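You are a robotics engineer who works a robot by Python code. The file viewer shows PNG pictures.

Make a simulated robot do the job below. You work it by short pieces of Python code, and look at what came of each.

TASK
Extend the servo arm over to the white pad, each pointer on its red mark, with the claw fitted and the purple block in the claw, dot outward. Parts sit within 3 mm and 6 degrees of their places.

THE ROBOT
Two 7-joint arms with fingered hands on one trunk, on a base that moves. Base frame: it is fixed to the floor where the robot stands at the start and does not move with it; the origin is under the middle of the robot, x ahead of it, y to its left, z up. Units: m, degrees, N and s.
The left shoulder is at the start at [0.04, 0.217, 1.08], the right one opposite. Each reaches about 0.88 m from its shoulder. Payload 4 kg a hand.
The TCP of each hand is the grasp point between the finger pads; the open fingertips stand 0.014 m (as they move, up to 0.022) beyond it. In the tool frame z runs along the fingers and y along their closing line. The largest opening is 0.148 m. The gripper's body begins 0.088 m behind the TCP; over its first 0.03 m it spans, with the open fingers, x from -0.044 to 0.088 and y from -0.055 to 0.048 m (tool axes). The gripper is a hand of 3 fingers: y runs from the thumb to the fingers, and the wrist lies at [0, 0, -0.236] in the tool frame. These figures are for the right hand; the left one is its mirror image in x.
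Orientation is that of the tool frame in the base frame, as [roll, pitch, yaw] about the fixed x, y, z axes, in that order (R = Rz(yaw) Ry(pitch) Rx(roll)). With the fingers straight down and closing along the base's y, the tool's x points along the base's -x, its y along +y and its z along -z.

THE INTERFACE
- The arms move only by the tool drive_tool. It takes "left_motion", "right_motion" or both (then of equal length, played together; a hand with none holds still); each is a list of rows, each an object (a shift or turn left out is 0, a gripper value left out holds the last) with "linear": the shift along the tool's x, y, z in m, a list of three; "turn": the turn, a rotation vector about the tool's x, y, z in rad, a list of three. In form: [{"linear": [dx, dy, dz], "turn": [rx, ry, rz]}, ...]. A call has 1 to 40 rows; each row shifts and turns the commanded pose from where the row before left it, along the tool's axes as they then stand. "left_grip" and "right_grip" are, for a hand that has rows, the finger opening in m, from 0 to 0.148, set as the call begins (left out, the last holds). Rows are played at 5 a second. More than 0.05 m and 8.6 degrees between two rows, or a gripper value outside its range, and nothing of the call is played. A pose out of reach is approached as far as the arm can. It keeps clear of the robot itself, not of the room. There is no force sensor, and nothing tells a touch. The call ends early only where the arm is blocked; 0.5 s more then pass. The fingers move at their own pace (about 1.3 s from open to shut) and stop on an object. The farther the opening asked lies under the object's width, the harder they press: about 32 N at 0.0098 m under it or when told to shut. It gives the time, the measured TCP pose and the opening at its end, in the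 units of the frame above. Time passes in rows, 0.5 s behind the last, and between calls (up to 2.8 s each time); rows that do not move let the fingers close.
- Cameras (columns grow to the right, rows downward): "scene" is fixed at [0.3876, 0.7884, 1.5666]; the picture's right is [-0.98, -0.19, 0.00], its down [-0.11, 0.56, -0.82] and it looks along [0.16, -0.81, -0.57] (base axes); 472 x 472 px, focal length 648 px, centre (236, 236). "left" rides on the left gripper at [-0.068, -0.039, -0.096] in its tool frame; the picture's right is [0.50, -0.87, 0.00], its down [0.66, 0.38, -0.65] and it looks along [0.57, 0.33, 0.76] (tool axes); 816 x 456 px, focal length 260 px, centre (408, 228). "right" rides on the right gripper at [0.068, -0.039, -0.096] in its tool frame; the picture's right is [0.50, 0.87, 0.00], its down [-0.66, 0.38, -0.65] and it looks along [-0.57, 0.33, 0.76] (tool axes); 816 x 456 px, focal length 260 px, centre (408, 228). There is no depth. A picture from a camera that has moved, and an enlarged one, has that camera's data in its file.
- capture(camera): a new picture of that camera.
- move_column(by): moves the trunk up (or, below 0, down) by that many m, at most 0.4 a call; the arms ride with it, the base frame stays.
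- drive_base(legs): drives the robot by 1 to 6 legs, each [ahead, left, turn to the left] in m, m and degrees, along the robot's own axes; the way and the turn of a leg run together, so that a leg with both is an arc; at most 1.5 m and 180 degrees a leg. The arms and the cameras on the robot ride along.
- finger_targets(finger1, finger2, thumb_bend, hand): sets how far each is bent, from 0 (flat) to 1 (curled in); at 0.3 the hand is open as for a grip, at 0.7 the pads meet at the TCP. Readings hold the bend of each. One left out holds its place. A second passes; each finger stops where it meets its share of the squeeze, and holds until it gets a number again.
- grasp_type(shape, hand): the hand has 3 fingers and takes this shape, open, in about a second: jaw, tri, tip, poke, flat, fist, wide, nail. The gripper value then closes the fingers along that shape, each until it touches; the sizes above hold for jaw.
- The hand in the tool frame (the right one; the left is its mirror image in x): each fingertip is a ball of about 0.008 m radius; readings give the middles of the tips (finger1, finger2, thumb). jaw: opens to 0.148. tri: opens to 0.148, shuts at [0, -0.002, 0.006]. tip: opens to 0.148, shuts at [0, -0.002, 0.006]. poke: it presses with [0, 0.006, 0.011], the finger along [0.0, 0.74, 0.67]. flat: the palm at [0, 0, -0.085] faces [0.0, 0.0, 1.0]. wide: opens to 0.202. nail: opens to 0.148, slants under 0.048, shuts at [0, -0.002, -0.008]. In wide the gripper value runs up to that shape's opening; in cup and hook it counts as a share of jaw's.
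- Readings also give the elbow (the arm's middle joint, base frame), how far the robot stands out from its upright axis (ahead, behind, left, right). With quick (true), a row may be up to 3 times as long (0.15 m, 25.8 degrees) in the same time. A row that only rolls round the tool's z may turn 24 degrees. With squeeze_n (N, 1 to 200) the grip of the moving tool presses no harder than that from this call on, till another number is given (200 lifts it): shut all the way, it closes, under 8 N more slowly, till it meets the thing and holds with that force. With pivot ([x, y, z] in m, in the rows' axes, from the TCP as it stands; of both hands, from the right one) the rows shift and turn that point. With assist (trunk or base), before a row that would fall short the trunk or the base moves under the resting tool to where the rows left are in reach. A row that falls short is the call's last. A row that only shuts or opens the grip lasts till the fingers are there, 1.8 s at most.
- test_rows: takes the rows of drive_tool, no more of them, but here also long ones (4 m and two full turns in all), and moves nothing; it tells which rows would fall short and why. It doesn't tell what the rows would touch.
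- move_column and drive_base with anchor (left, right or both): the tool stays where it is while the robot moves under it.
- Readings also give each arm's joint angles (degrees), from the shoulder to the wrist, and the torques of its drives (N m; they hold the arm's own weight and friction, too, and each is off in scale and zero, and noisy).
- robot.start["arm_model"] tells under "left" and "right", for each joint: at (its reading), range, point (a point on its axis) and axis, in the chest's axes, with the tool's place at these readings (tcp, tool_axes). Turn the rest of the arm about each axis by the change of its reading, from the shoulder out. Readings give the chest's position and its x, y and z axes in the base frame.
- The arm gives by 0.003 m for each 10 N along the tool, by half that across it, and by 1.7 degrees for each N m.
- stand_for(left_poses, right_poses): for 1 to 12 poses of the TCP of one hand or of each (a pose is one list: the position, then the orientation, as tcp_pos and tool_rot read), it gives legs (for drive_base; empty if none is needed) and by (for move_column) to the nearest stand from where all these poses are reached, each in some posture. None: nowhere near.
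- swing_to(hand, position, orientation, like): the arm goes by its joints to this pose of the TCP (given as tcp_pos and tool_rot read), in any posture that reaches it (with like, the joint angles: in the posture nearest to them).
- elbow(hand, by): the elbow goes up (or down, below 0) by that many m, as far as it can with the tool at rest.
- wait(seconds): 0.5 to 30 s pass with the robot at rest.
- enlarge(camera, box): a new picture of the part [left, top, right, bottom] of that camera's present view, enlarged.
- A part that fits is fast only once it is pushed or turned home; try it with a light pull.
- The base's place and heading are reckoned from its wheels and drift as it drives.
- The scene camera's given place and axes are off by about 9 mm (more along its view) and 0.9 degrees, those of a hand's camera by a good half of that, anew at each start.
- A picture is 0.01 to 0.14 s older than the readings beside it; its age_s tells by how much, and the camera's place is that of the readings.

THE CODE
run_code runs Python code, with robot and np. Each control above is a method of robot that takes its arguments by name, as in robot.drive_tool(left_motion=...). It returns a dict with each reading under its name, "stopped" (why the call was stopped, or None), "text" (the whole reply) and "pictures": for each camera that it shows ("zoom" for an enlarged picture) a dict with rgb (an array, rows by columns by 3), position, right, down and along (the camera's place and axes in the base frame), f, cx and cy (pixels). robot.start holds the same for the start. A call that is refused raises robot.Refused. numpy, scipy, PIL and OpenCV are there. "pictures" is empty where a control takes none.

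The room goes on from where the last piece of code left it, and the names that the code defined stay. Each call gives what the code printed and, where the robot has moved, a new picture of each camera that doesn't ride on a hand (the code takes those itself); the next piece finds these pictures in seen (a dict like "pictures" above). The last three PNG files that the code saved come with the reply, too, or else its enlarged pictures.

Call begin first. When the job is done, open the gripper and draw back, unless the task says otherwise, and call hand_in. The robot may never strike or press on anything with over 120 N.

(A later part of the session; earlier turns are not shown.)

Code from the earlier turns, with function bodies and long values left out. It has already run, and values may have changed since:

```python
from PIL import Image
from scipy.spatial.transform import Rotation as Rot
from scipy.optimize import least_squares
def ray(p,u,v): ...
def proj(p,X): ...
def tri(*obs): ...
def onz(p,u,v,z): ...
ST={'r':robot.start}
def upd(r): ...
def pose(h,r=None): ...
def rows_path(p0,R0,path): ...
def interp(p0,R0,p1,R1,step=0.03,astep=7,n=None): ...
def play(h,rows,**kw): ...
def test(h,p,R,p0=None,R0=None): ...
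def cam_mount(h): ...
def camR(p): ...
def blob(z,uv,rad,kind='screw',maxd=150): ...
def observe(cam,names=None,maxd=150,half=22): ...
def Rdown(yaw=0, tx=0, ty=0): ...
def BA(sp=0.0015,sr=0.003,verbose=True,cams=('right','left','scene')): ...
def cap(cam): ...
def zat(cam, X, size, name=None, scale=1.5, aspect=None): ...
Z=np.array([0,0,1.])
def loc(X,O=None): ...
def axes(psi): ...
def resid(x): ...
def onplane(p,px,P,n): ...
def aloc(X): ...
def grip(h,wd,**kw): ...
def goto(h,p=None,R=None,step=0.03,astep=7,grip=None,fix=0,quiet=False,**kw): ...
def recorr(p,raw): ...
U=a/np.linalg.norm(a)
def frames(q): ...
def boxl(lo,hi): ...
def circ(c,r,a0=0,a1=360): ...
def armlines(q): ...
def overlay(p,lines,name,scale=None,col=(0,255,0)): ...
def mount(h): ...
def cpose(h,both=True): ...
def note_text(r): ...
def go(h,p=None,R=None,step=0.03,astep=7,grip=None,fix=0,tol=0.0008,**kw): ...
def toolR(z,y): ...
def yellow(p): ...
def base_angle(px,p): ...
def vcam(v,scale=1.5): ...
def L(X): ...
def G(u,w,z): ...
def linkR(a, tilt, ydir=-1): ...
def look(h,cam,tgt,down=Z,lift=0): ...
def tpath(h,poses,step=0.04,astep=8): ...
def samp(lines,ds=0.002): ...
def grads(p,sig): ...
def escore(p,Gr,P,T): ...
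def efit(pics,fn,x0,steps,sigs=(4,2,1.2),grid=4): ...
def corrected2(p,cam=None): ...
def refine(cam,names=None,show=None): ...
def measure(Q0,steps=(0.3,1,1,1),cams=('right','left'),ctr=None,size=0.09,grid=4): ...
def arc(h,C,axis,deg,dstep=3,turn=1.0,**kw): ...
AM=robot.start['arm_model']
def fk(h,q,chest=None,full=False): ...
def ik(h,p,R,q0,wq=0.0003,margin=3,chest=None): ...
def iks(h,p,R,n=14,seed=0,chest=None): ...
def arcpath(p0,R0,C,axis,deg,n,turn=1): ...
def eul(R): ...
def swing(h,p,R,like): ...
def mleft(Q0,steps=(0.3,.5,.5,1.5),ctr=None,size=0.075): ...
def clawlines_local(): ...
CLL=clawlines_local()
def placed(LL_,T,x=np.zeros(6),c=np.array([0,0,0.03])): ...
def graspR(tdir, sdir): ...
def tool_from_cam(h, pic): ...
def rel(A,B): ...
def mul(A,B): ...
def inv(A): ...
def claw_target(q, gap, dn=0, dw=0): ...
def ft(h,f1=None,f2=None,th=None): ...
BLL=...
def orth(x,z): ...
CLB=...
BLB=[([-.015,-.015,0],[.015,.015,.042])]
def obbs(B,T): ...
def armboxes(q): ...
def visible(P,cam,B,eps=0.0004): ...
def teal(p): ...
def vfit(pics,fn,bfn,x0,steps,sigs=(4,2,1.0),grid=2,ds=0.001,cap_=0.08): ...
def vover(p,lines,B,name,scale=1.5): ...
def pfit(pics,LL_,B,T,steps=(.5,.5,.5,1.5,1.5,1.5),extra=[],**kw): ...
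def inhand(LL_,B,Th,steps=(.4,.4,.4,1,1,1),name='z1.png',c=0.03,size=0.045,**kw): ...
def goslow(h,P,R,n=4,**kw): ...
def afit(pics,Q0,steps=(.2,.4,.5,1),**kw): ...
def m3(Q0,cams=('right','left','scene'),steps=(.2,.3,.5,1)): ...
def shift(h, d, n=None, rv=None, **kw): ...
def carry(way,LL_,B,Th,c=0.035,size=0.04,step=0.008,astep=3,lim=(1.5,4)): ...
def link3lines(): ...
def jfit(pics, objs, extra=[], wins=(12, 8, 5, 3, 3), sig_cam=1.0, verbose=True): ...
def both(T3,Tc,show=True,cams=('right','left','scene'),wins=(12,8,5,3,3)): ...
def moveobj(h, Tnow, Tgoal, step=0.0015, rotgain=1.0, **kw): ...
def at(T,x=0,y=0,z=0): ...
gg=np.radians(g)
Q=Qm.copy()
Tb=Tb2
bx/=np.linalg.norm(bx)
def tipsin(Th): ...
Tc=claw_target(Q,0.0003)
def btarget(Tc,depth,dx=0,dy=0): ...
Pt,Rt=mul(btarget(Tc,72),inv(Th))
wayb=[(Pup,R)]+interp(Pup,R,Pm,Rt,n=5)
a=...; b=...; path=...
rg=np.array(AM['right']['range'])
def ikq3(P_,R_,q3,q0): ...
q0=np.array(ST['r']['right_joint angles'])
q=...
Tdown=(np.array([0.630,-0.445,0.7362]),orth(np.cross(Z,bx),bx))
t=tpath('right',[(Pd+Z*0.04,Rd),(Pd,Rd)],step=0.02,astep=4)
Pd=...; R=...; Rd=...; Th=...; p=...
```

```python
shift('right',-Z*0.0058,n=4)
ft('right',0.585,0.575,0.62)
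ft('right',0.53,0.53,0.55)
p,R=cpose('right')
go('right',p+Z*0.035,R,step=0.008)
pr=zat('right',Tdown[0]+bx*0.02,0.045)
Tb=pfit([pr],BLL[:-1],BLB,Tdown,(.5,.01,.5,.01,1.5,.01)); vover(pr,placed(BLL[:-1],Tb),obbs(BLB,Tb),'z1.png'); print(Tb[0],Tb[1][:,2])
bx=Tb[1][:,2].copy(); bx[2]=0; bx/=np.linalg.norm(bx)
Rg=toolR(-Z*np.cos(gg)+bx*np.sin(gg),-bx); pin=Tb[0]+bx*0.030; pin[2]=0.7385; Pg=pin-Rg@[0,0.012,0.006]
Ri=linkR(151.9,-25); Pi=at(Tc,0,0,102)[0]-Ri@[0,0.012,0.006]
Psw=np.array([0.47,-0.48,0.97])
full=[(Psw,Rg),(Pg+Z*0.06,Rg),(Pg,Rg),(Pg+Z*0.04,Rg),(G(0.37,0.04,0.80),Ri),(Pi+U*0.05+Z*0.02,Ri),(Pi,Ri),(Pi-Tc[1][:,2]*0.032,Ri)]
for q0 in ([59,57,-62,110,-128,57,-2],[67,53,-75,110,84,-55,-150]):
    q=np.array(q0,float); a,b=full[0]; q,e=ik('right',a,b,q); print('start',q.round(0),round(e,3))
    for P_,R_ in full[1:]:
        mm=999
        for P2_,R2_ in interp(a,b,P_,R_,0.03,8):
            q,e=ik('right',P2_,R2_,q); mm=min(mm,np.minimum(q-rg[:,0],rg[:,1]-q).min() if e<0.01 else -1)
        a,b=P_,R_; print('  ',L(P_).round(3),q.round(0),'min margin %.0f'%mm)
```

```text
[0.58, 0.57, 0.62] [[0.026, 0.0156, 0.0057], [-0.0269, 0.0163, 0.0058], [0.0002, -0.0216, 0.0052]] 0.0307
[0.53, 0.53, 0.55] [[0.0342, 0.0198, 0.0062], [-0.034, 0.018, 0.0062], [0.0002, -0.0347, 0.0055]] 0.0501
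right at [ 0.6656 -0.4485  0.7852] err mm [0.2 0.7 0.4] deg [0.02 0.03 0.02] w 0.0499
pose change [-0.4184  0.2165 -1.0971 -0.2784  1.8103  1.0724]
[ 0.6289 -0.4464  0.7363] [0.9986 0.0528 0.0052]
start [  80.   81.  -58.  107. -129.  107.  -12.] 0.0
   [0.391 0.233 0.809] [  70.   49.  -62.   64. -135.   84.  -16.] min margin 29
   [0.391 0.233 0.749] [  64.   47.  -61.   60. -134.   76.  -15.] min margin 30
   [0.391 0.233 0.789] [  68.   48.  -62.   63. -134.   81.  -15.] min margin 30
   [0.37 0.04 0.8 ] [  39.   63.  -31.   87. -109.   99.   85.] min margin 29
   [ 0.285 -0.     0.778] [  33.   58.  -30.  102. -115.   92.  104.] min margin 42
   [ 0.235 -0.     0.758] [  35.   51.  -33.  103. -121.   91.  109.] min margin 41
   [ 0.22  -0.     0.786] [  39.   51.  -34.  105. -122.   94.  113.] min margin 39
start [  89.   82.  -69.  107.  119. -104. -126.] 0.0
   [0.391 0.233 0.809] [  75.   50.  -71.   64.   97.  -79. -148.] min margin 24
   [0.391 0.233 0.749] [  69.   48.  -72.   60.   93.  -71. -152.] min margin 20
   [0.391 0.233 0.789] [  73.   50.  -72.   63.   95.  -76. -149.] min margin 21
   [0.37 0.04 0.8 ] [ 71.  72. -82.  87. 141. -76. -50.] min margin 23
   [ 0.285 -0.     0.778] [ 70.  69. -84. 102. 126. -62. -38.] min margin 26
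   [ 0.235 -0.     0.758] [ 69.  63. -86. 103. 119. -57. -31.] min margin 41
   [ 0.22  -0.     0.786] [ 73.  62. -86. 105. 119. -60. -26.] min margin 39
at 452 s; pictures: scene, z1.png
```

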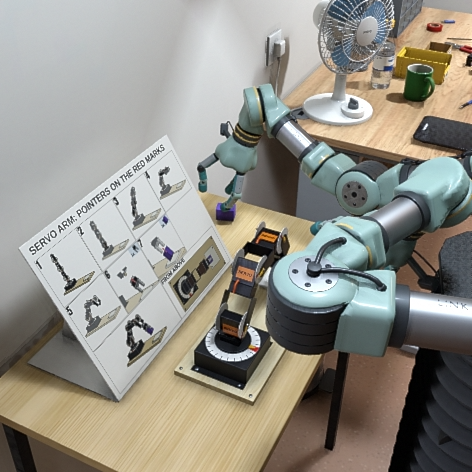

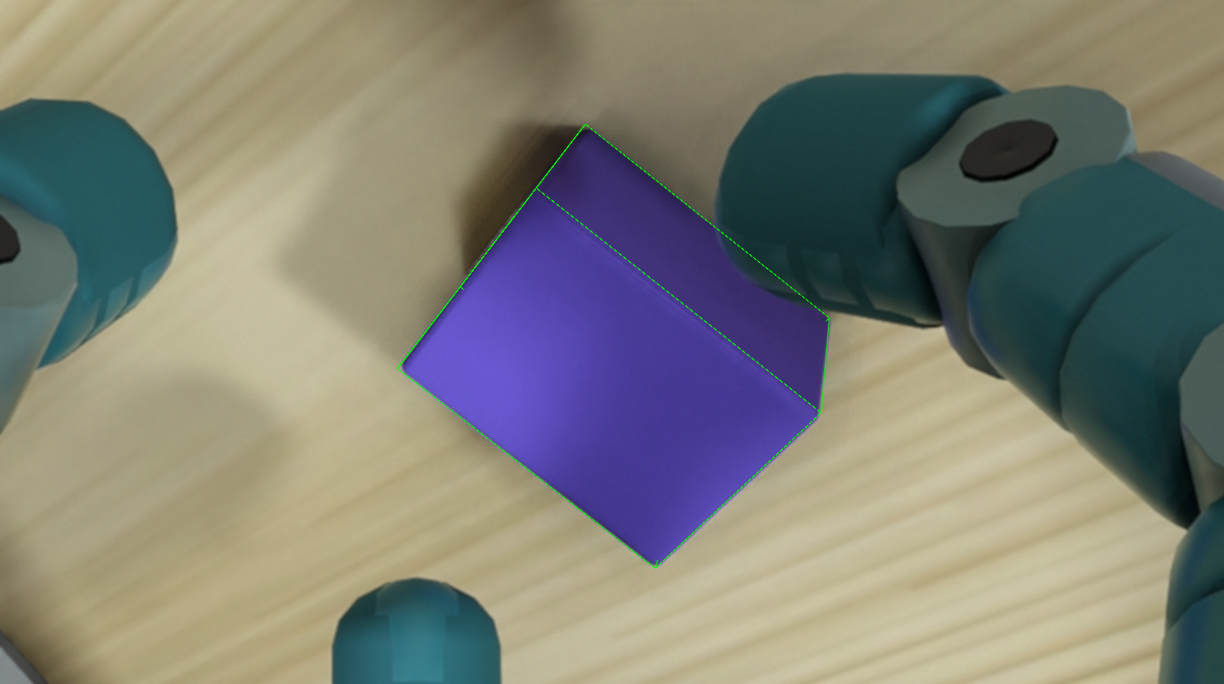

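```python
p,R=cpose('right')
Psw=np.array([0.50,-0.49,0.98])
Rs=toolR([0.8,0,-0.6],-Z*0.8-np.array([0.6,0,0]))
print(Rs.round(2),Rg.round(2))
w_=[(p+Z*0.08,R),(Psw,Rs)]
t=tpath('right',w_)
if 'every row' in t:
    for P_,R_ in w_: r=go('right',P_,R_,step=0.025,astep=6)
    print(r['right_joint angles'],r['right_elbow'])
    q1=np.array(r['right_joint angles'])
    for q0 in ([70,70,-62,120,-128,57,-2],[80,70,-70,120,100,-70,-140]):
        q2,e=ik('right',Psw,Rs,np.array(q0,float)); print(q2.round(0),round(e,3))
        print('   ',[L(fk('right',q1+(q2-q1)*s)[0]).round(2).tolist() for s in np.linspace(0,1,7)])
```

```text
[[ 0.  -0.6  0.8]
 [-1.  -0.   0. ]
 [ 0.  -0.8 -0.6]] [[ 0.05 -0.91  0.42]
 [-1.   -0.05  0.02]
 [ 0.   -0.42 -0.91]]
8 every row is in reach
right fingertips at the last pose, as now bent (base frame): [[0.492, -0.525, 0.959], [0.493, -0.457, 0.96], [0.526, -0.49, 1.004]]
right at [ 0.6661 -0.449   0.8659] err mm [ 0.5 -0.5  0.7] deg [ 0.   -0.04 -0.06] w 0.0502
right at [ 0.4989 -0.4926  0.9772] err mm [-1.1 -2.6 -2.8] deg [ 0.1  -0.02  0.37] w 0.0502
[37.4, 32.3, 34.6, 119.1, 150.5, 159.7, -80.7] [0.2398, -0.426, 0.8574]
[  71.   93.  -63.  119. -128.   57.   20.] 0.0
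    [[0.48, 0.08, 0.98], [0.67, 0.03, 1.1], [0.67, -0.16, 1.27], [0.45, -0.29, 1.31], [0.27, -0.22, 1.16], [0.3, -0.04, 1.0], [0.48, 0.08, 0.98]]
[  80.   93.  -72.  119.   82.  -58. -130.] 0.0
    [[0.48, 0.08, 0.98], [0.6, 0.11, 1.12], [0.59, 0.06, 1.32], [0.44, 0.01, 1.43], [0.29, 0.02, 1.35], [0.3, 0.08, 1.16], [0.48, 0.08, 0.98]]
at 457 s; pictures: scene
```

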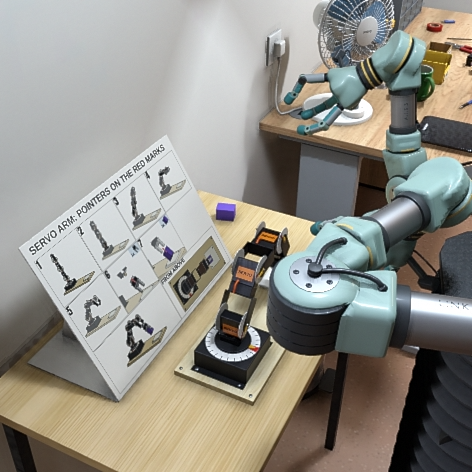

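```python
try:
    r=swing('right',Psw,Rs,[71,93,-63,119,-128,57,20])
except robot.Refused as e:
    print('refused',e)
```

```text
[0.4996, -0.4901, 0.9808] [66.1, 94.0, -58.6, 119.5, -128.2, 57.3, 20.4] [0.0481, -0.5815, 1.0952] []
at 465 s; pictures: scene
```

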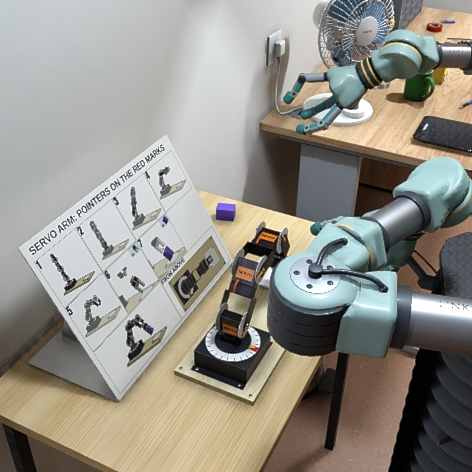

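```python
w_=[(Pg+Z*0.10,Rg),(Pg+Z*0.035,Rg)]
t=tpath('right',w_)
if 'every row' in t:
    go('right',*w_[0],step=0.025,astep=6); go('right',*w_[1],step=0.012,fix=1); print(ST['r']['right_joint angles'],ST['r']['right_elbow'])
    pr=zat('right',Tb[0]+bx*0.02,0.045)
    Tb=pfit([pr],BLL[:-1],BLB,Tb,(.5,.01,.5,.01,1.5,.01)); vover(pr,placed(BLL[:-1],Tb),obbs(BLB,Tb),'z1.png'); print(Tb[0],Tb[1][:,2])
    tpath('right',full[3:])
```

```text
8 every row is in reach
right fingertips at the last pose, as now bent (base frame): [[0.653, -0.479, 0.769], [0.651, -0.412, 0.769], [0.702, -0.443, 0.793]]
right at [ 0.6674 -0.4432  0.848 ] err mm [ 0.2  1.2 -1. ] deg [-0.1  -0.11 -0.04] w 0.0501
right at [ 0.666  -0.4451  0.7848] err mm [-1.2 -0.8  0.8] deg [-0.08  0.49  0.38] w 0.0501
[71.3, 49.9, -69.1, 64.2, -129.6, 78.0, -12.6] [0.2872, -0.479, 1.0058]
pose change [-0.5681 -0.6689 -0.173   0.3115  0.2133 -0.1256]
[ 0.6288 -0.4471  0.7357] [ 0.9984  0.0566 -0.0002]
22 every row is in reach
right fingertips at the last pose, as now bent (base frame): [[0.458, -0.19, 0.79], [0.523, -0.208, 0.79], [0.479, -0.242, 0.757]]
at 469 s; pictures: scene, z1.png
```

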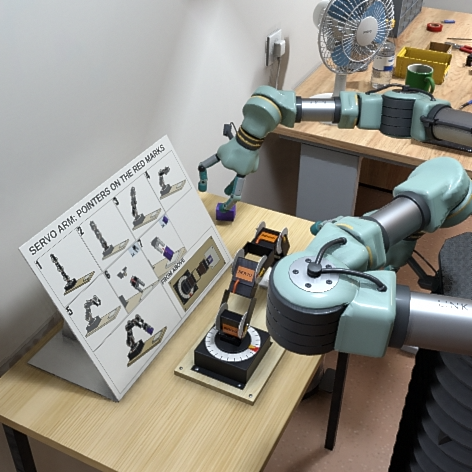

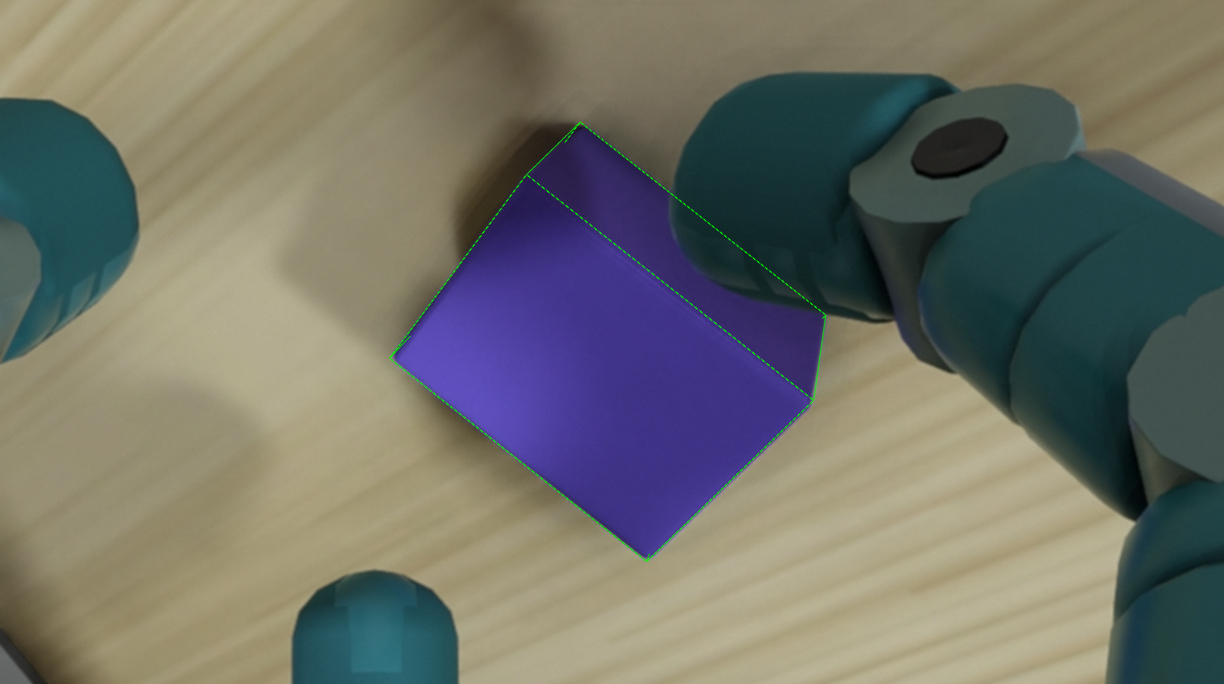

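```python
bx=Tb[1][:,2].copy(); bx[2]=0; bx/=np.linalg.norm(bx)
Rg=toolR(-Z*np.cos(gg)+bx*np.sin(gg),-bx); pin=Tb[0]+bx*0.0305; pin[2]=0.7385; Pg=pin-Rg@[0,0.012,0.006]
go('right',Pg+Z*0.012,Rg,step=0.008)
go('right',Pg,Rg,step=0.004,fix=1)
ft('right',0.58,0.58,0.62)
ft('right',0.585,0.585,0.675)
c0=cap('right'); Tt=tool_from_cam('right',c0)
Th=inhand(BLL[:-1],BLB,rel(Tt,Tb),c=0.021,size=0.04); tipsin(Th)
```

```text
right at [ 0.6674 -0.4439  0.7597] err mm [-0.2  0.9 -1.4] deg [ 0.22 -0.22 -0.28] w 0.0501
right at [ 0.6675 -0.446   0.7485] err mm [-0.1 -1.2 -0.5] deg [-0.3   0.18  0.12] w 0.0501
[0.57, 0.57, 0.61] [[0.0279, 0.0168, 0.0057], [-0.0281, 0.0162, 0.0065], [0.0003, -0.0229, 0.0061]] 0.0339
[0.58, 0.58, 0.66] [[0.0264, 0.0135, 0.0057], [-0.0259, 0.0161, 0.0062], [-0.0007, -0.0139, 0.0058]] 0.0241
pose change [ 0.019  -0.6008  0.9999 -0.2607 -0.468   0.0307]
[[0.0264, 0.0135, 0.0057], [-0.0259, 0.0161, 0.0062], [-0.0007, -0.0139, 0.0058]]
block in tool [-1.1 40.6 -3.4] tilt 24.5 tips in block frame [[-27.1, 3.6, 28.7], [25.1, 0.9, 26.0], [0.5, 14.2, 53.4]]
at 474 s; pictures: scene, z1.png
```

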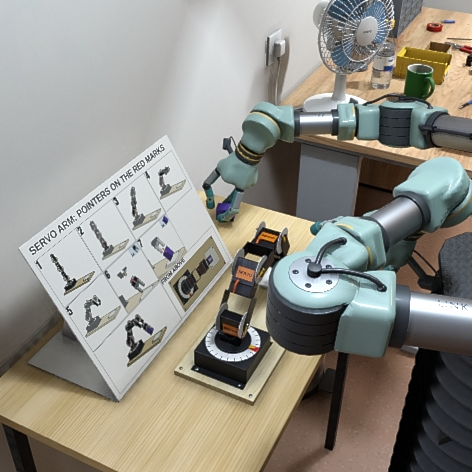

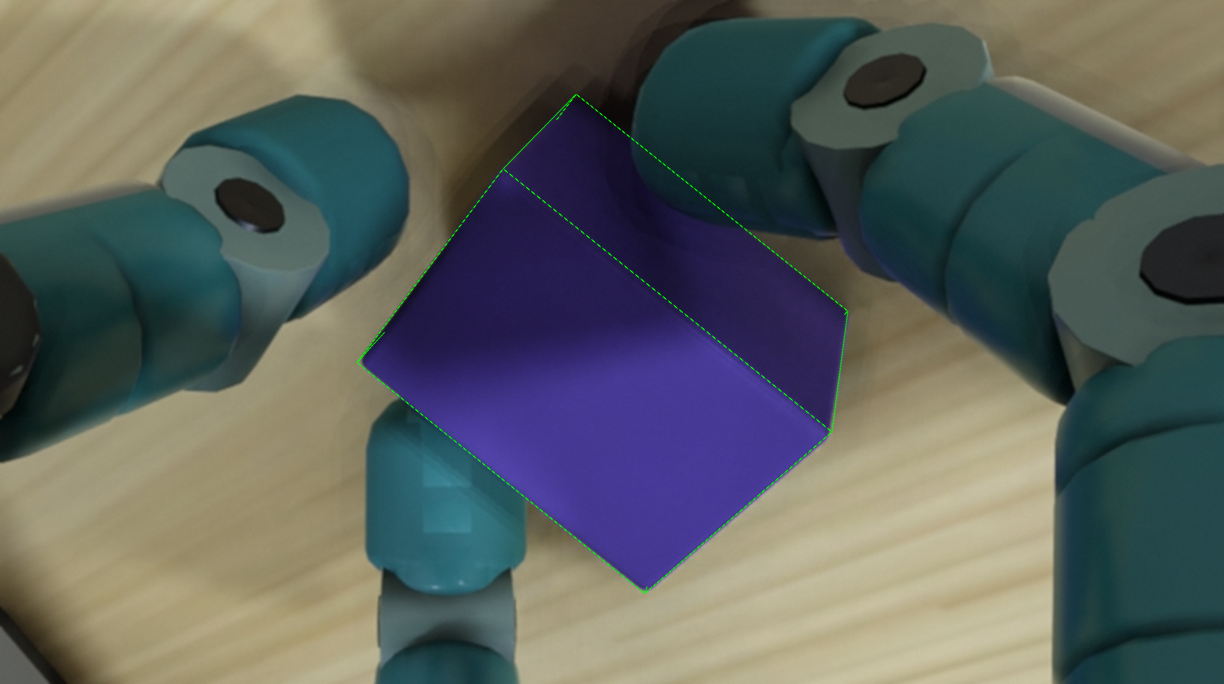

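```python
shift('right',Tb[1][:,0]*0.001-Z*0.0012,n=2,squeeze_n=12)
ft('right',0.61,0.61,0.68)
ft('right',0.648,0.648,0.684)
Th=inhand(BLL[:-1],BLB,Th,c=0.021,size=0.04); Th=inhand(BLL[:-1],BLB,Th,c=0.021,size=0.04); tipsin(Th)
shift('right',Z*0.015,n=5)
Th=inhand(BLL[:-1],BLB,Th,c=0.021,size=0.04); tipsin(Th); print(Th[1].round(3))
zat('left',Tb[0]+bx*0.02+Z*0.015,0.05,'z2.png');
```

```text
[0.61, 0.61, 0.68] [[0.021, 0.011, 0.0055], [-0.0215, 0.0114, 0.0056], [0.0008, -0.0124, 0.0063]] 0.0164
[0.61, 0.61, 0.68] [[0.0206, 0.0112, 0.008], [-0.021, 0.0105, 0.0078], [0.0008, -0.0124, 0.0063]] 0.0163
pose change [ 0.1348 -0.141   2.5295 -0.1218  1.4889 -0.085 ]
[[0.0206, 0.0112, 0.008], [-0.021, 0.0105, 0.0078], [0.0008, -0.0124, 0.0063]]
pose change [-0.0077  0.0052 -0.0006  0.0462  0.0011 -0.0236]
[[0.0206, 0.0112, 0.008], [-0.021, 0.0105, 0.0078], [0.0008, -0.0124, 0.0063]]
block in tool [-0.4 38.4 -2.2] tilt 24.4 tips in block frame [[-21.4, 2.4, 28.6], [20.2, 2.0, 29.8], [-1.7, 13.3, 49.7]]
pose change [ 0.0529 -0.6867  0.271  -1.8679 -0.1426  0.2213]
[[0.0204, 0.0116, 0.0092], [-0.0203, 0.0126, 0.0085], [0.0008, -0.0124, 0.0063]]
block in tool [-0.6 38.8 -0.5] tilt 22.6 tips in block frame [[-21.3, 2.0, 28.6], [19.4, 1.2, 27.9], [-1.7, 13.4, 49.9]]
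[[-1.     0.024 -0.012]
 [ 0.002 -0.384 -0.924]
 [-0.028 -0.923  0.384]]
at 478 s; pictures: scene, z1.png, z2.png
```

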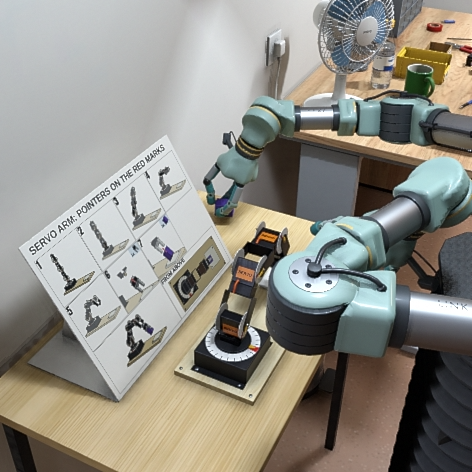

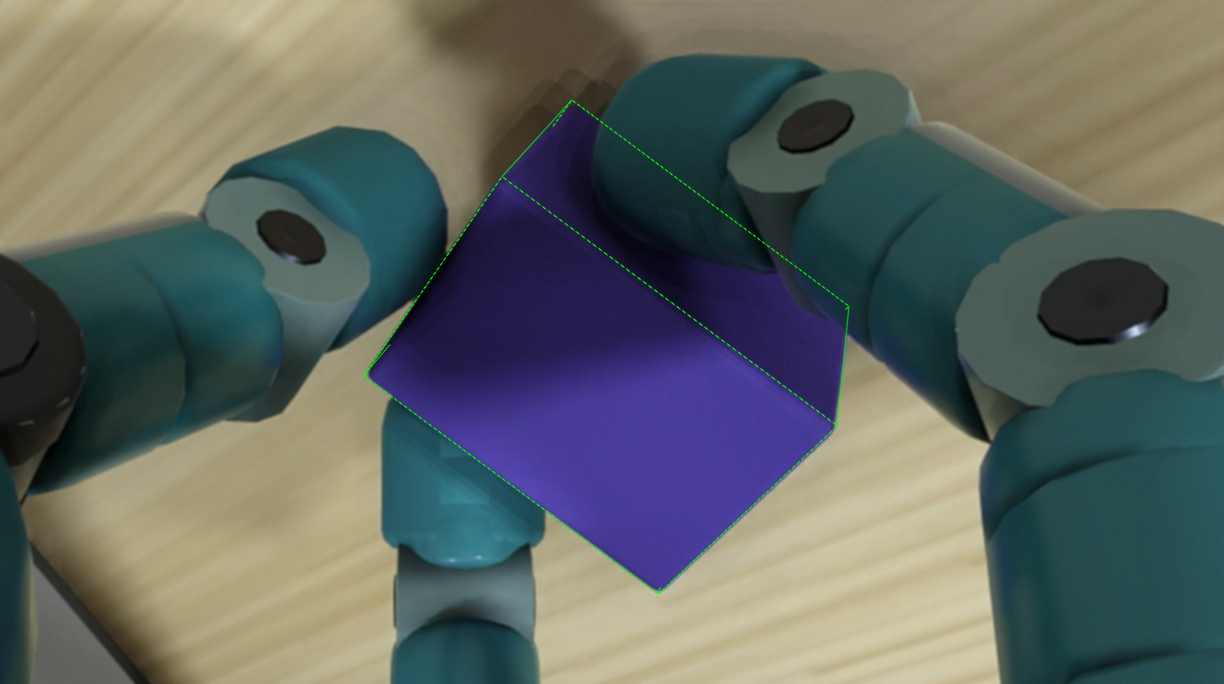

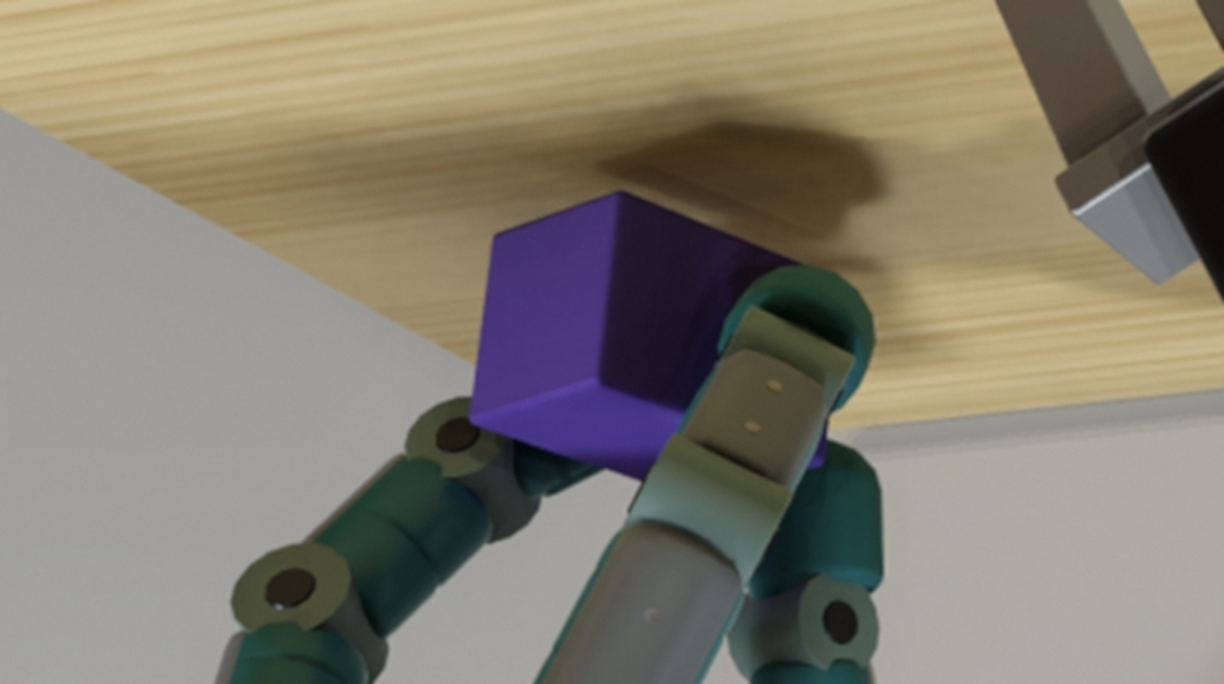

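```python
Pt,Rt=mul(btarget(Tc,71.5),inv(Th)); print('pre-insertion tool',L(Pt))
tips=np.array(ST['r']['right_fingertips']); print('tips',[L(Pt+Rt@t).round(4).tolist() for t in tips])
p,R=cpose('right'); Pup=p+Z*0.03; Pm=G(0.36,0.03,0.80)
wayb=[(Pup,R)]+interp(Pup,R,Pm,Rt,n=5)
t=tpath('right',wayb+[(Pt+U*0.05+Z*0.02,Rt),(Pt,Rt),(Pt-Tc[1][:,2]*0.032,Rt)])
if 'every row' in t:
    for w1 in wayb:
        Tprev=Th; Th=carry([w1],BLL[:-1],BLB,Th,c=0.021,size=0.04,step=0.008,astep=3); print(ST['r']['right_joint angles'])
        d=rel(Tprev,Th)
        if np.linalg.norm(d[0])>0.002 or ST['r']['stopped']: break
    tipsin(Th)
    Image.fromarray(cap('left')['rgb']).save('l.png')
```

```text
pre-insertion tool [ 0.2371 -0.0008  0.762 ]
tips [[0.2226, -0.0214, 0.7627], [0.2217, 0.0193, 0.763], [0.2427, -0.0018, 0.7493]]
27 every row is in reach
right fingertips at the last pose, as now bent (base frame): [[0.468, -0.2, 0.793], [0.509, -0.211, 0.792], [0.483, -0.225, 0.779]]
right at [ 0.6685 -0.4455  0.7922] err mm [ 1.1 -0.7 -1.4] deg [-0.03  0.01  0.1 ] w 0.0168
pose change [ 0.1327 -0.1927 -0.0924  0.118  -0.0741  0.2154]
[[0.0204, 0.0116, 0.0092], [-0.0203, 0.0126, 0.0085], [0.0008, -0.0124, 0.0063]]
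[72.3, 49.9, -69.5, 64.1, -129.6, 78.5, -12.9]
right at [ 0.6263 -0.4275  0.7965] err mm [-3.4  0.8  1.7] deg [ 0.28  0.09 -0.19] w 0.0168
pose change [ 0.0279 -0.0164 -0.0252 -0.0502  0.1226  0.02  ]
[[0.0204, 0.0116, 0.0092], [-0.0203, 0.0126, 0.0085], [0.0008, -0.0124, 0.0063]]
[73.1, 51.5, -68.9, 67.8, -128.1, 90.6, 5.1]
right at [ 0.5938 -0.4115  0.7962] err mm [1.8 0.4 0. ] deg [-0.01  0.18  0.12] w 0.0168
pose change [-0.0695  0.0734 -0.1135  0.2258  0.5775 -1.745 ]
[[0.0204, 0.0116, 0.0092], [-0.0203, 0.0126, 0.0085], [0.0008, -0.0124, 0.0063]]
[71.8, 52.7, -66.5, 68.5, -124.3, 98.6, 21.3]
right at [ 0.5545 -0.3947  0.7974] err mm [ 0.2  0.6 -0. ] deg [ 0.   -0.06 -0.05] w 0.0168
pose change [ 0.1548 -0.2021  0.1083 -0.2375 -0.1178  0.2604]
[[0.0204, 0.0116, 0.0092], [-0.0203, 0.0126, 0.0085], [0.0008, -0.0124, 0.0063]]
[66.6, 56.7, -60.9, 73.4, -118.0, 102.0, 41.0]
right at [ 0.5174 -0.3794  0.798 ] err mm [ 0.8 -0.6 -0.7] deg [ 0.12 -0.19 -0.28] w 0.0168
pose change [-0.0919  0.3245  0.1069 -0.3191 -0.7613  1.5506]
[[0.0204, 0.0116, 0.0092], [-0.0203, 0.0126, 0.0085], [0.0008, -0.0124, 0.0063]]
[57.5, 61.4, -52.8, 79.7, -109.0, 99.6, 63.1]
right at [ 0.4794 -0.3623  0.8016] err mm [0.5 0.1 1.6] deg [-0.22 -0.    0.38] w 0.0168
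pose change [ 0.0257 -0.3578  0.0421 -0.1232  0.1013 -0.0924]
[[0.0204, 0.0116, 0.0092], [-0.0203, 0.0126, 0.0085], [0.0008, -0.0124, 0.0063]]
[43.5, 66.7, -41.5, 88.7, -98.5, 91.8, 87.6]
block in tool [-0.9 39.  -0. ] tilt 22.2 tips in block frame [[-21.5, 2.4, 28.7], [19.2, 1.5, 27.9], [-1.8, 13.6, 50.0]]
at 490 s; pictures: scene, z1.png, l.png
```

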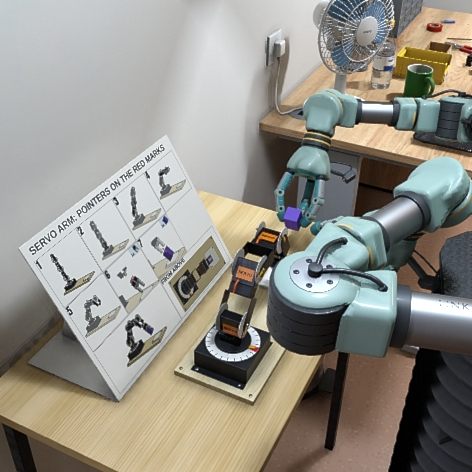

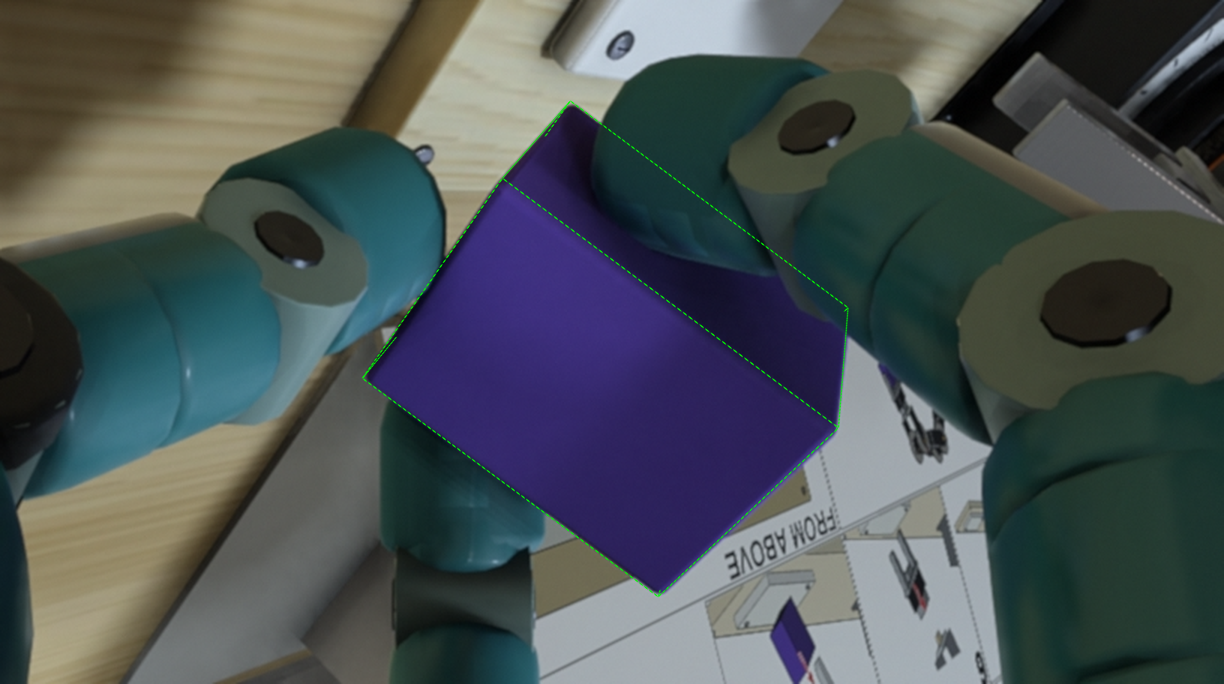

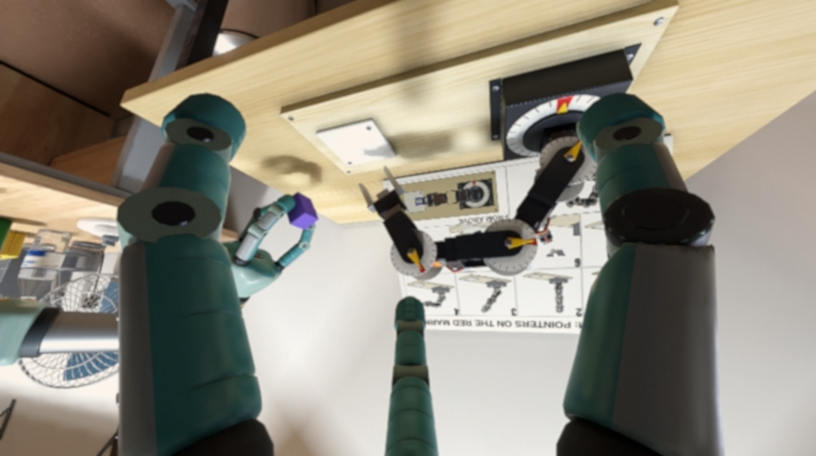

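```python
P_,R_=mul(btarget(Tc,78,45,0),inv(Th))
Th=carry([(P_+U*0.02,R_),(P_,R_)],BLL[:-1],BLB,Th,c=0.021,size=0.04,step=0.008,astep=3); print(ST['r']['right_joint angles'],ST['r']['right_elbow'])
def blocknow():
    return mul(tool_from_cam('right',cap('right')),Th)
def cb(Tc,Tbk,show=True,cams=('right','left','scene'),wins=(12,8,5,3,3),sz=None,sigc=[2,2,2,.4,1.5,.4]):
    pics=[]; ctr=(at(Tc,0,0,55)[0]+at(Tbk,0,0,15)[0])/2
    for c in cams:
        if c!='scene': refine(c)
        pics.append(zat(c,ctr,sz or {'right':0.047,'left':0.055,'scene':0.06}[c]))
    ex=armboxes(Q)
    (Tc,Tbk),CC=jfit(pics,[dict(lines=CLL,boxes=CLB,T=Tc,sig=sigc),dict(lines=BLL[:-1],boxes=BLB,T=Tbk,sig=[3,3,3,3,3,3])],ex,wins=wins)
    Tq=(Tbk[0],np.stack([Tbk[1][:,1],-Tbk[1][:,0],Tbk[1][:,2]],1)); d=rel(Tc,Tq)
    print('BLOCK in claw mm',(d[0]*1000).round(2),'deg',np.degrees(Rot.from_matrix(d[1]).as_rotvec()).round(2),'| claw',L(Tc[0]),'angle %.1f'%np.degrees(np.arctan2(Tc[1][:,2]@U,Tc[1][2,2])))
    if show:
        for p,nm in zip(CC,('z1.png','z2.png','z3.png')): vover(p,placed(CLL,Tc)+placed(BLL[:-1],Tbk),obbs(CLB,Tc)+obbs(BLB,Tbk)+ex,nm,1.5)
    return Tc,Tbk
Tc1,Tk=cb(Tc,blocknow(),sz=0.065)
```

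```text
right at [ 0.4625 -0.2962  0.7768] err mm [-1.7  0.6 -0.7] deg [-0.05 -0.05 -0.19] w 0.0168
pose change [ 0.079   0.1432 -0.0058 -0.2924 -0.0095  0.2782]
[[0.0204, 0.0116, 0.0092], [-0.0203, 0.0126, 0.0085], [0.0008, -0.0124, 0.0063]]
right at [ 0.4704 -0.2788  0.7769] err mm [ 1.  -1.5 -0.7] deg [-0.06 -0.05 -0.24] w 0.0168
pose change [ 0.0957 -0.227   0.042  -0.0091 -0.0858  0.0238]
[[0.0204, 0.0116, 0.0092], [-0.0203, 0.0126, 0.0085], [0.0008, -0.0124, 0.0063]]
[39.1, 62.0, -41.5, 100.8, -103.4, 82.2, 104.5] [0.1774, -0.5324, 0.9503]
right refine n 3 [-0.1  1.8 -0. ] [0.06 0.03 0.13] res mm 0.04
left refine n 4 [-0.4 -0.6 -0.9] [-0.05 -0.05 -0.01] res mm 0.16
obj chg [[-2.86, -2.18, -1.19, -0.36, 0.88, 1.07], [-0.86, -1.94, -0.98, 0.05, 0.25, -0.62]] cam shift [[-0.0, -0.0, -0.0], [1.34, 3.02, -0.11], [0.59, 12.9, 7.28]] n [118, 309, 982, 410, 129, 105]
BLOCK in claw mm [45.43 -0.18 80.13] deg [ 0.37 -0.57 -1.14] | claw [0.1707 0.0021 0.8498] angle 151.0
at 493 s; pictures: scene, z1.png, z2.png, z3.png
```

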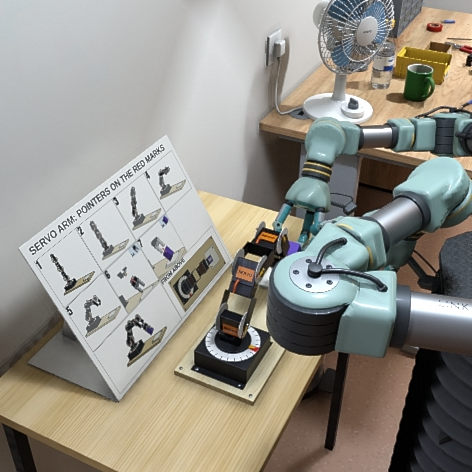

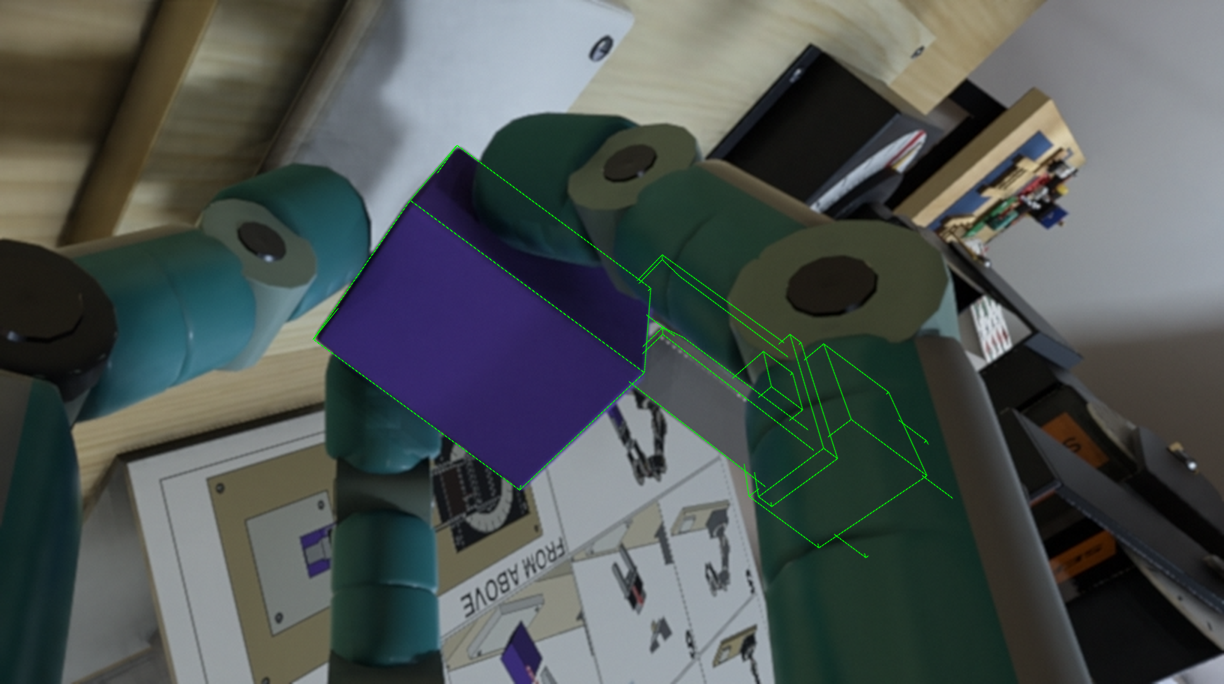

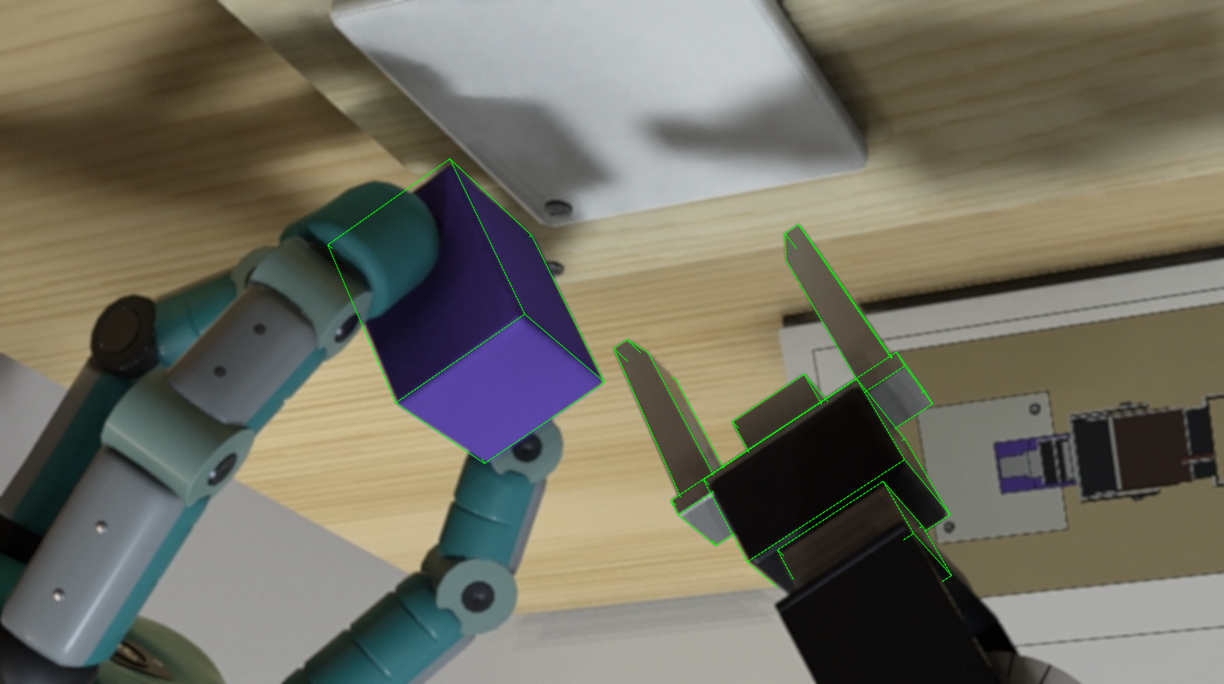

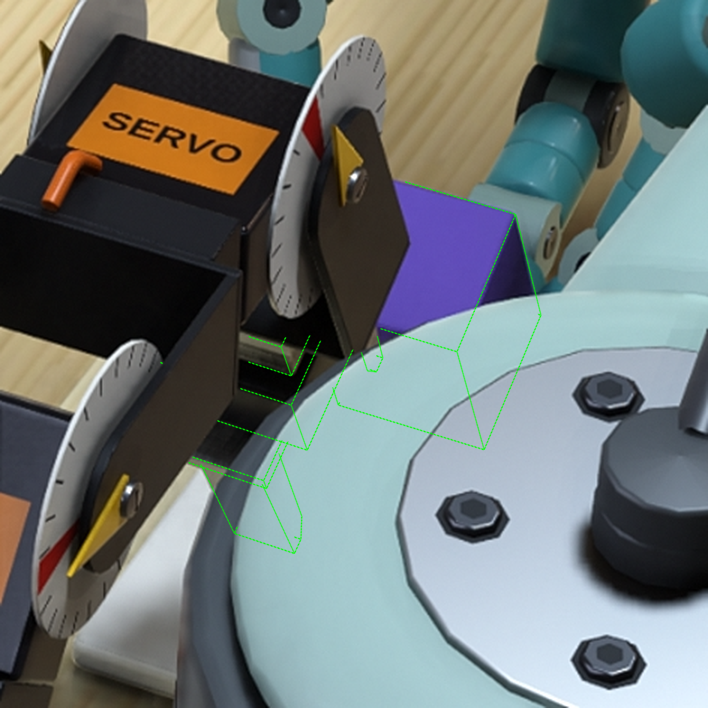

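```python
Tc1,Tk=cb(Tc1,Tk,cams=('right','left'),show=False,sz=0.06,wins=(5,3,3))
Tk=moveobj('right',Tk,btarget(Tc1,76,18,0),step=0.003)
Tc1,Tk=cb(Tc1,Tk,cams=('right','left'))
print('thumb',L(cpose('right')[0]+cpose('right')[1]@np.array(ST['r']['right_fingertips'][2])))
```

```text
right refine n 3 [-0.1  1.8 -0. ] [0.06 0.03 0.13] res mm 0.04
left refine n 4 [-0.3 -0.6 -0.9] [-0.05 -0.05 -0.01] res mm 0.13
obj chg [[1.84, 1.28, -1.22, 0.6, -1.01, -1.38], [0.03, 0.12, 0.03, 0.01, -0.19, 0.24]] cam shift [[0.0, 0.0, -0.0], [4.24, -3.44, -1.39]] n [137, 306, 341, 167]
BLOCK in claw mm [45.15  0.42 80.6 ] deg [-0.42  0.43  0.48] | claw [0.1717 0.0008 0.8518] angle 152.0
right refine n 2 [-0.8  0.7  0.4] [ 0.09  0.   -0.02] res mm 0.02
left refine n 3 [-0.2 -0.8 -0.6] [-0.01  0.02 -0.01] res mm 0.06
obj chg [[-1.57, -1.55, 1.55, -0.93, 0.97, 0.99], [-1.23, -0.2, -0.06, 0.14, 0.07, -0.67]] cam shift [[-0.0, -0.0, 0.0], [1.41, 2.67, -0.21]] n [264, 310, 977, 368]
BLOCK in claw mm [18.14  1.24 74.74] deg [ 1.01 -1.11 -1.66] | claw [0.171  0.0024 0.8497] angle 151.1
thumb [ 0.2589 -0.0005  0.7546]
at 495 s; pictures: scene, z1.png, z2.png
```

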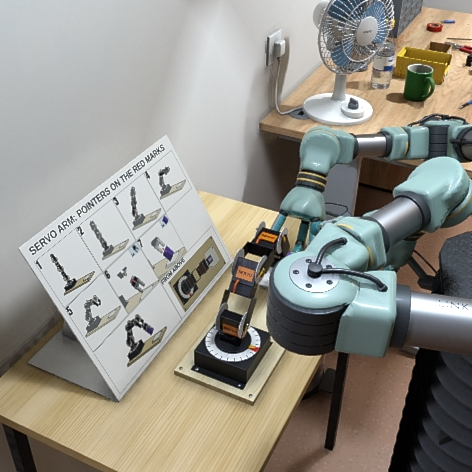

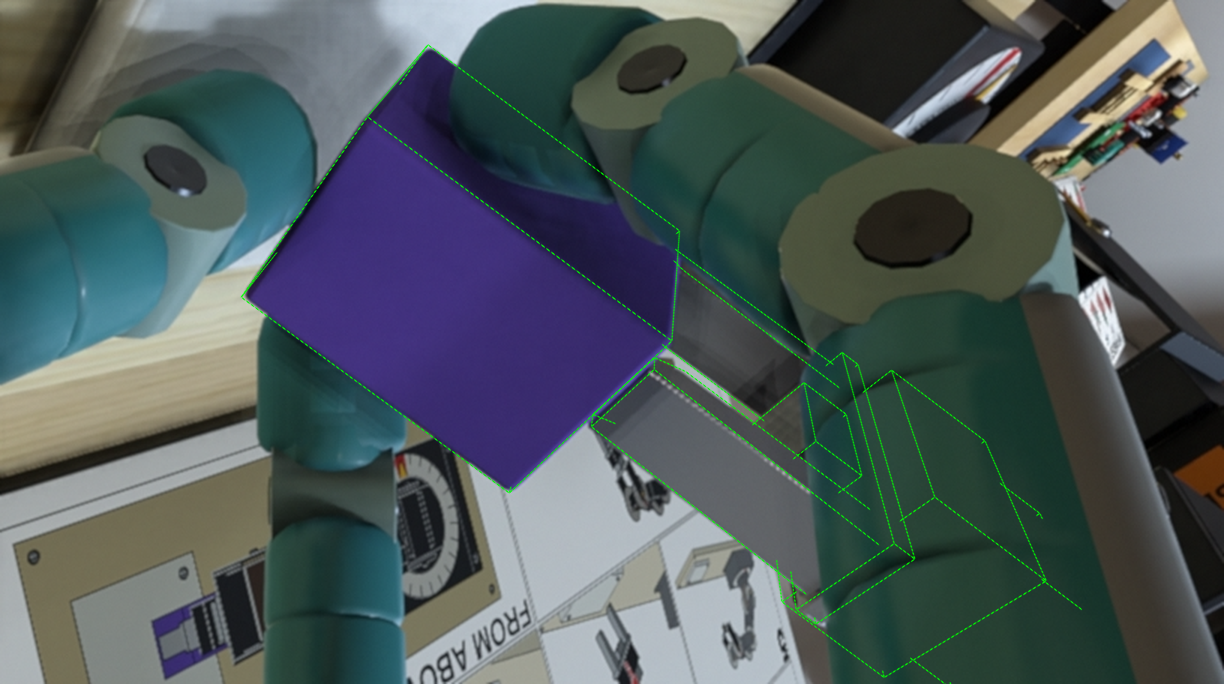

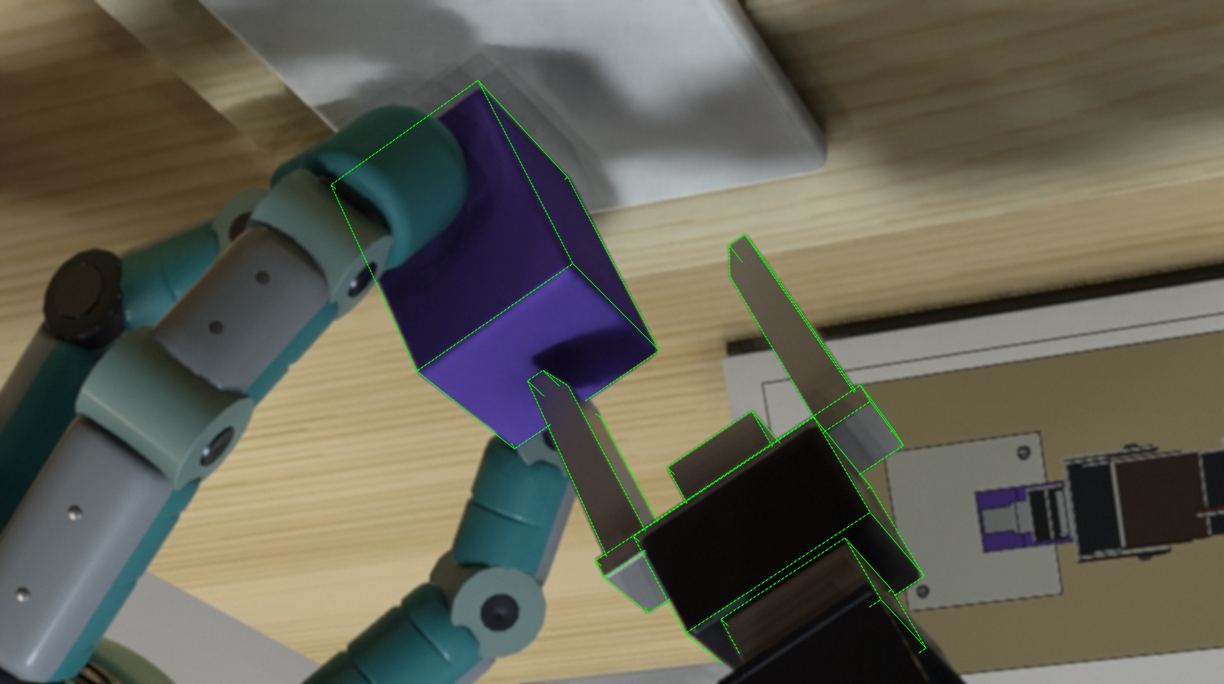

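```python
Tnom=claw_target(np.array([0,38.6,50.7,62.2]),0.0003)
Tg=(Tc1[0],Rot.from_matrix([Tc1[1],Tnom[1]]).mean().as_matrix())
Tg=(at(Tc1,0,0,60)[0]-Tg[1][:,2]*0.06,Tg[1])
Tk=moveobj('right',Tk,btarget(Tg,72.5,6,0),step=0.002)
Tc1,Tk=cb(Tg,Tk,cams=('right','left'),show=False)
Tg=(Tc1[0],Rot.from_matrix([Tc1[1],Tnom[1]]).mean().as_matrix()); Tg=(at(Tc1,0,0,60)[0]-Tg[1][:,2]*0.06,Tg[1])
Tk=moveobj('right',Tk,btarget(Tg,71.8,0.3,0),step=0.0015,rotgain=0.5)
Tc1,Tk=cb(Tg,Tk,cams=('right','left'))
print('thumb',L(cpose('right')[0]+cpose('right')[1]@np.array(ST['r']['right_fingertips'][2])),ST['r']['right_fingertips'])
```

```text
right refine n 2 [0.2 0.  0.9] [ 0.05 -0.02  0.1 ] res mm 0.02
left refine n 5 [-0.3 -1.4 -0.8] [ 0.04 -0.01  0.07] res mm 4.83
obj chg [[0.76, -0.0, 0.35, 0.07, 0.08, 0.29], [-0.74, -0.35, -0.07, 0.22, -0.08, -0.33]] cam shift [[-0.0, -0.0, -0.0], [0.79, 1.87, 0.13]] n [314, 308, 924, 350]
BLOCK in claw mm [ 4.8   0.8  72.09] deg [-0.15 -0.3  -0.62] | claw [0.172  0.002  0.8498] angle 151.2
right refine n 2 [-0.9  0.9  1. ] [ 0.11 -0.    0.06] res mm 0.02
left refine n 5 [-0.1 -0.2 -0.7] [-0.07  0.   -0.08] res mm 3.77
obj chg [[-0.34, -0.07, 0.03, -0.11, 0.24, 0.35], [0.63, 0.57, -0.34, -0.39, 0.15, 0.34]] cam shift [[-0.0, -0.0, 0.0], [1.5, 1.57, -0.49]] n [317, 304, 929, 358]
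BLOCK in claw mm [ 0.91 -0.71 71.44] deg [ 0.12  0.08 -0.17] | claw [0.1719 0.0019 0.8497] angle 151.1
thumb [0.2436 0.0013 0.7494] [[0.0204, 0.0116, 0.0092], [-0.0203, 0.0126, 0.0085], [0.0008, -0.0124, 0.0063]]
at 498 s; pictures: scene, z1.png, z2.png
```

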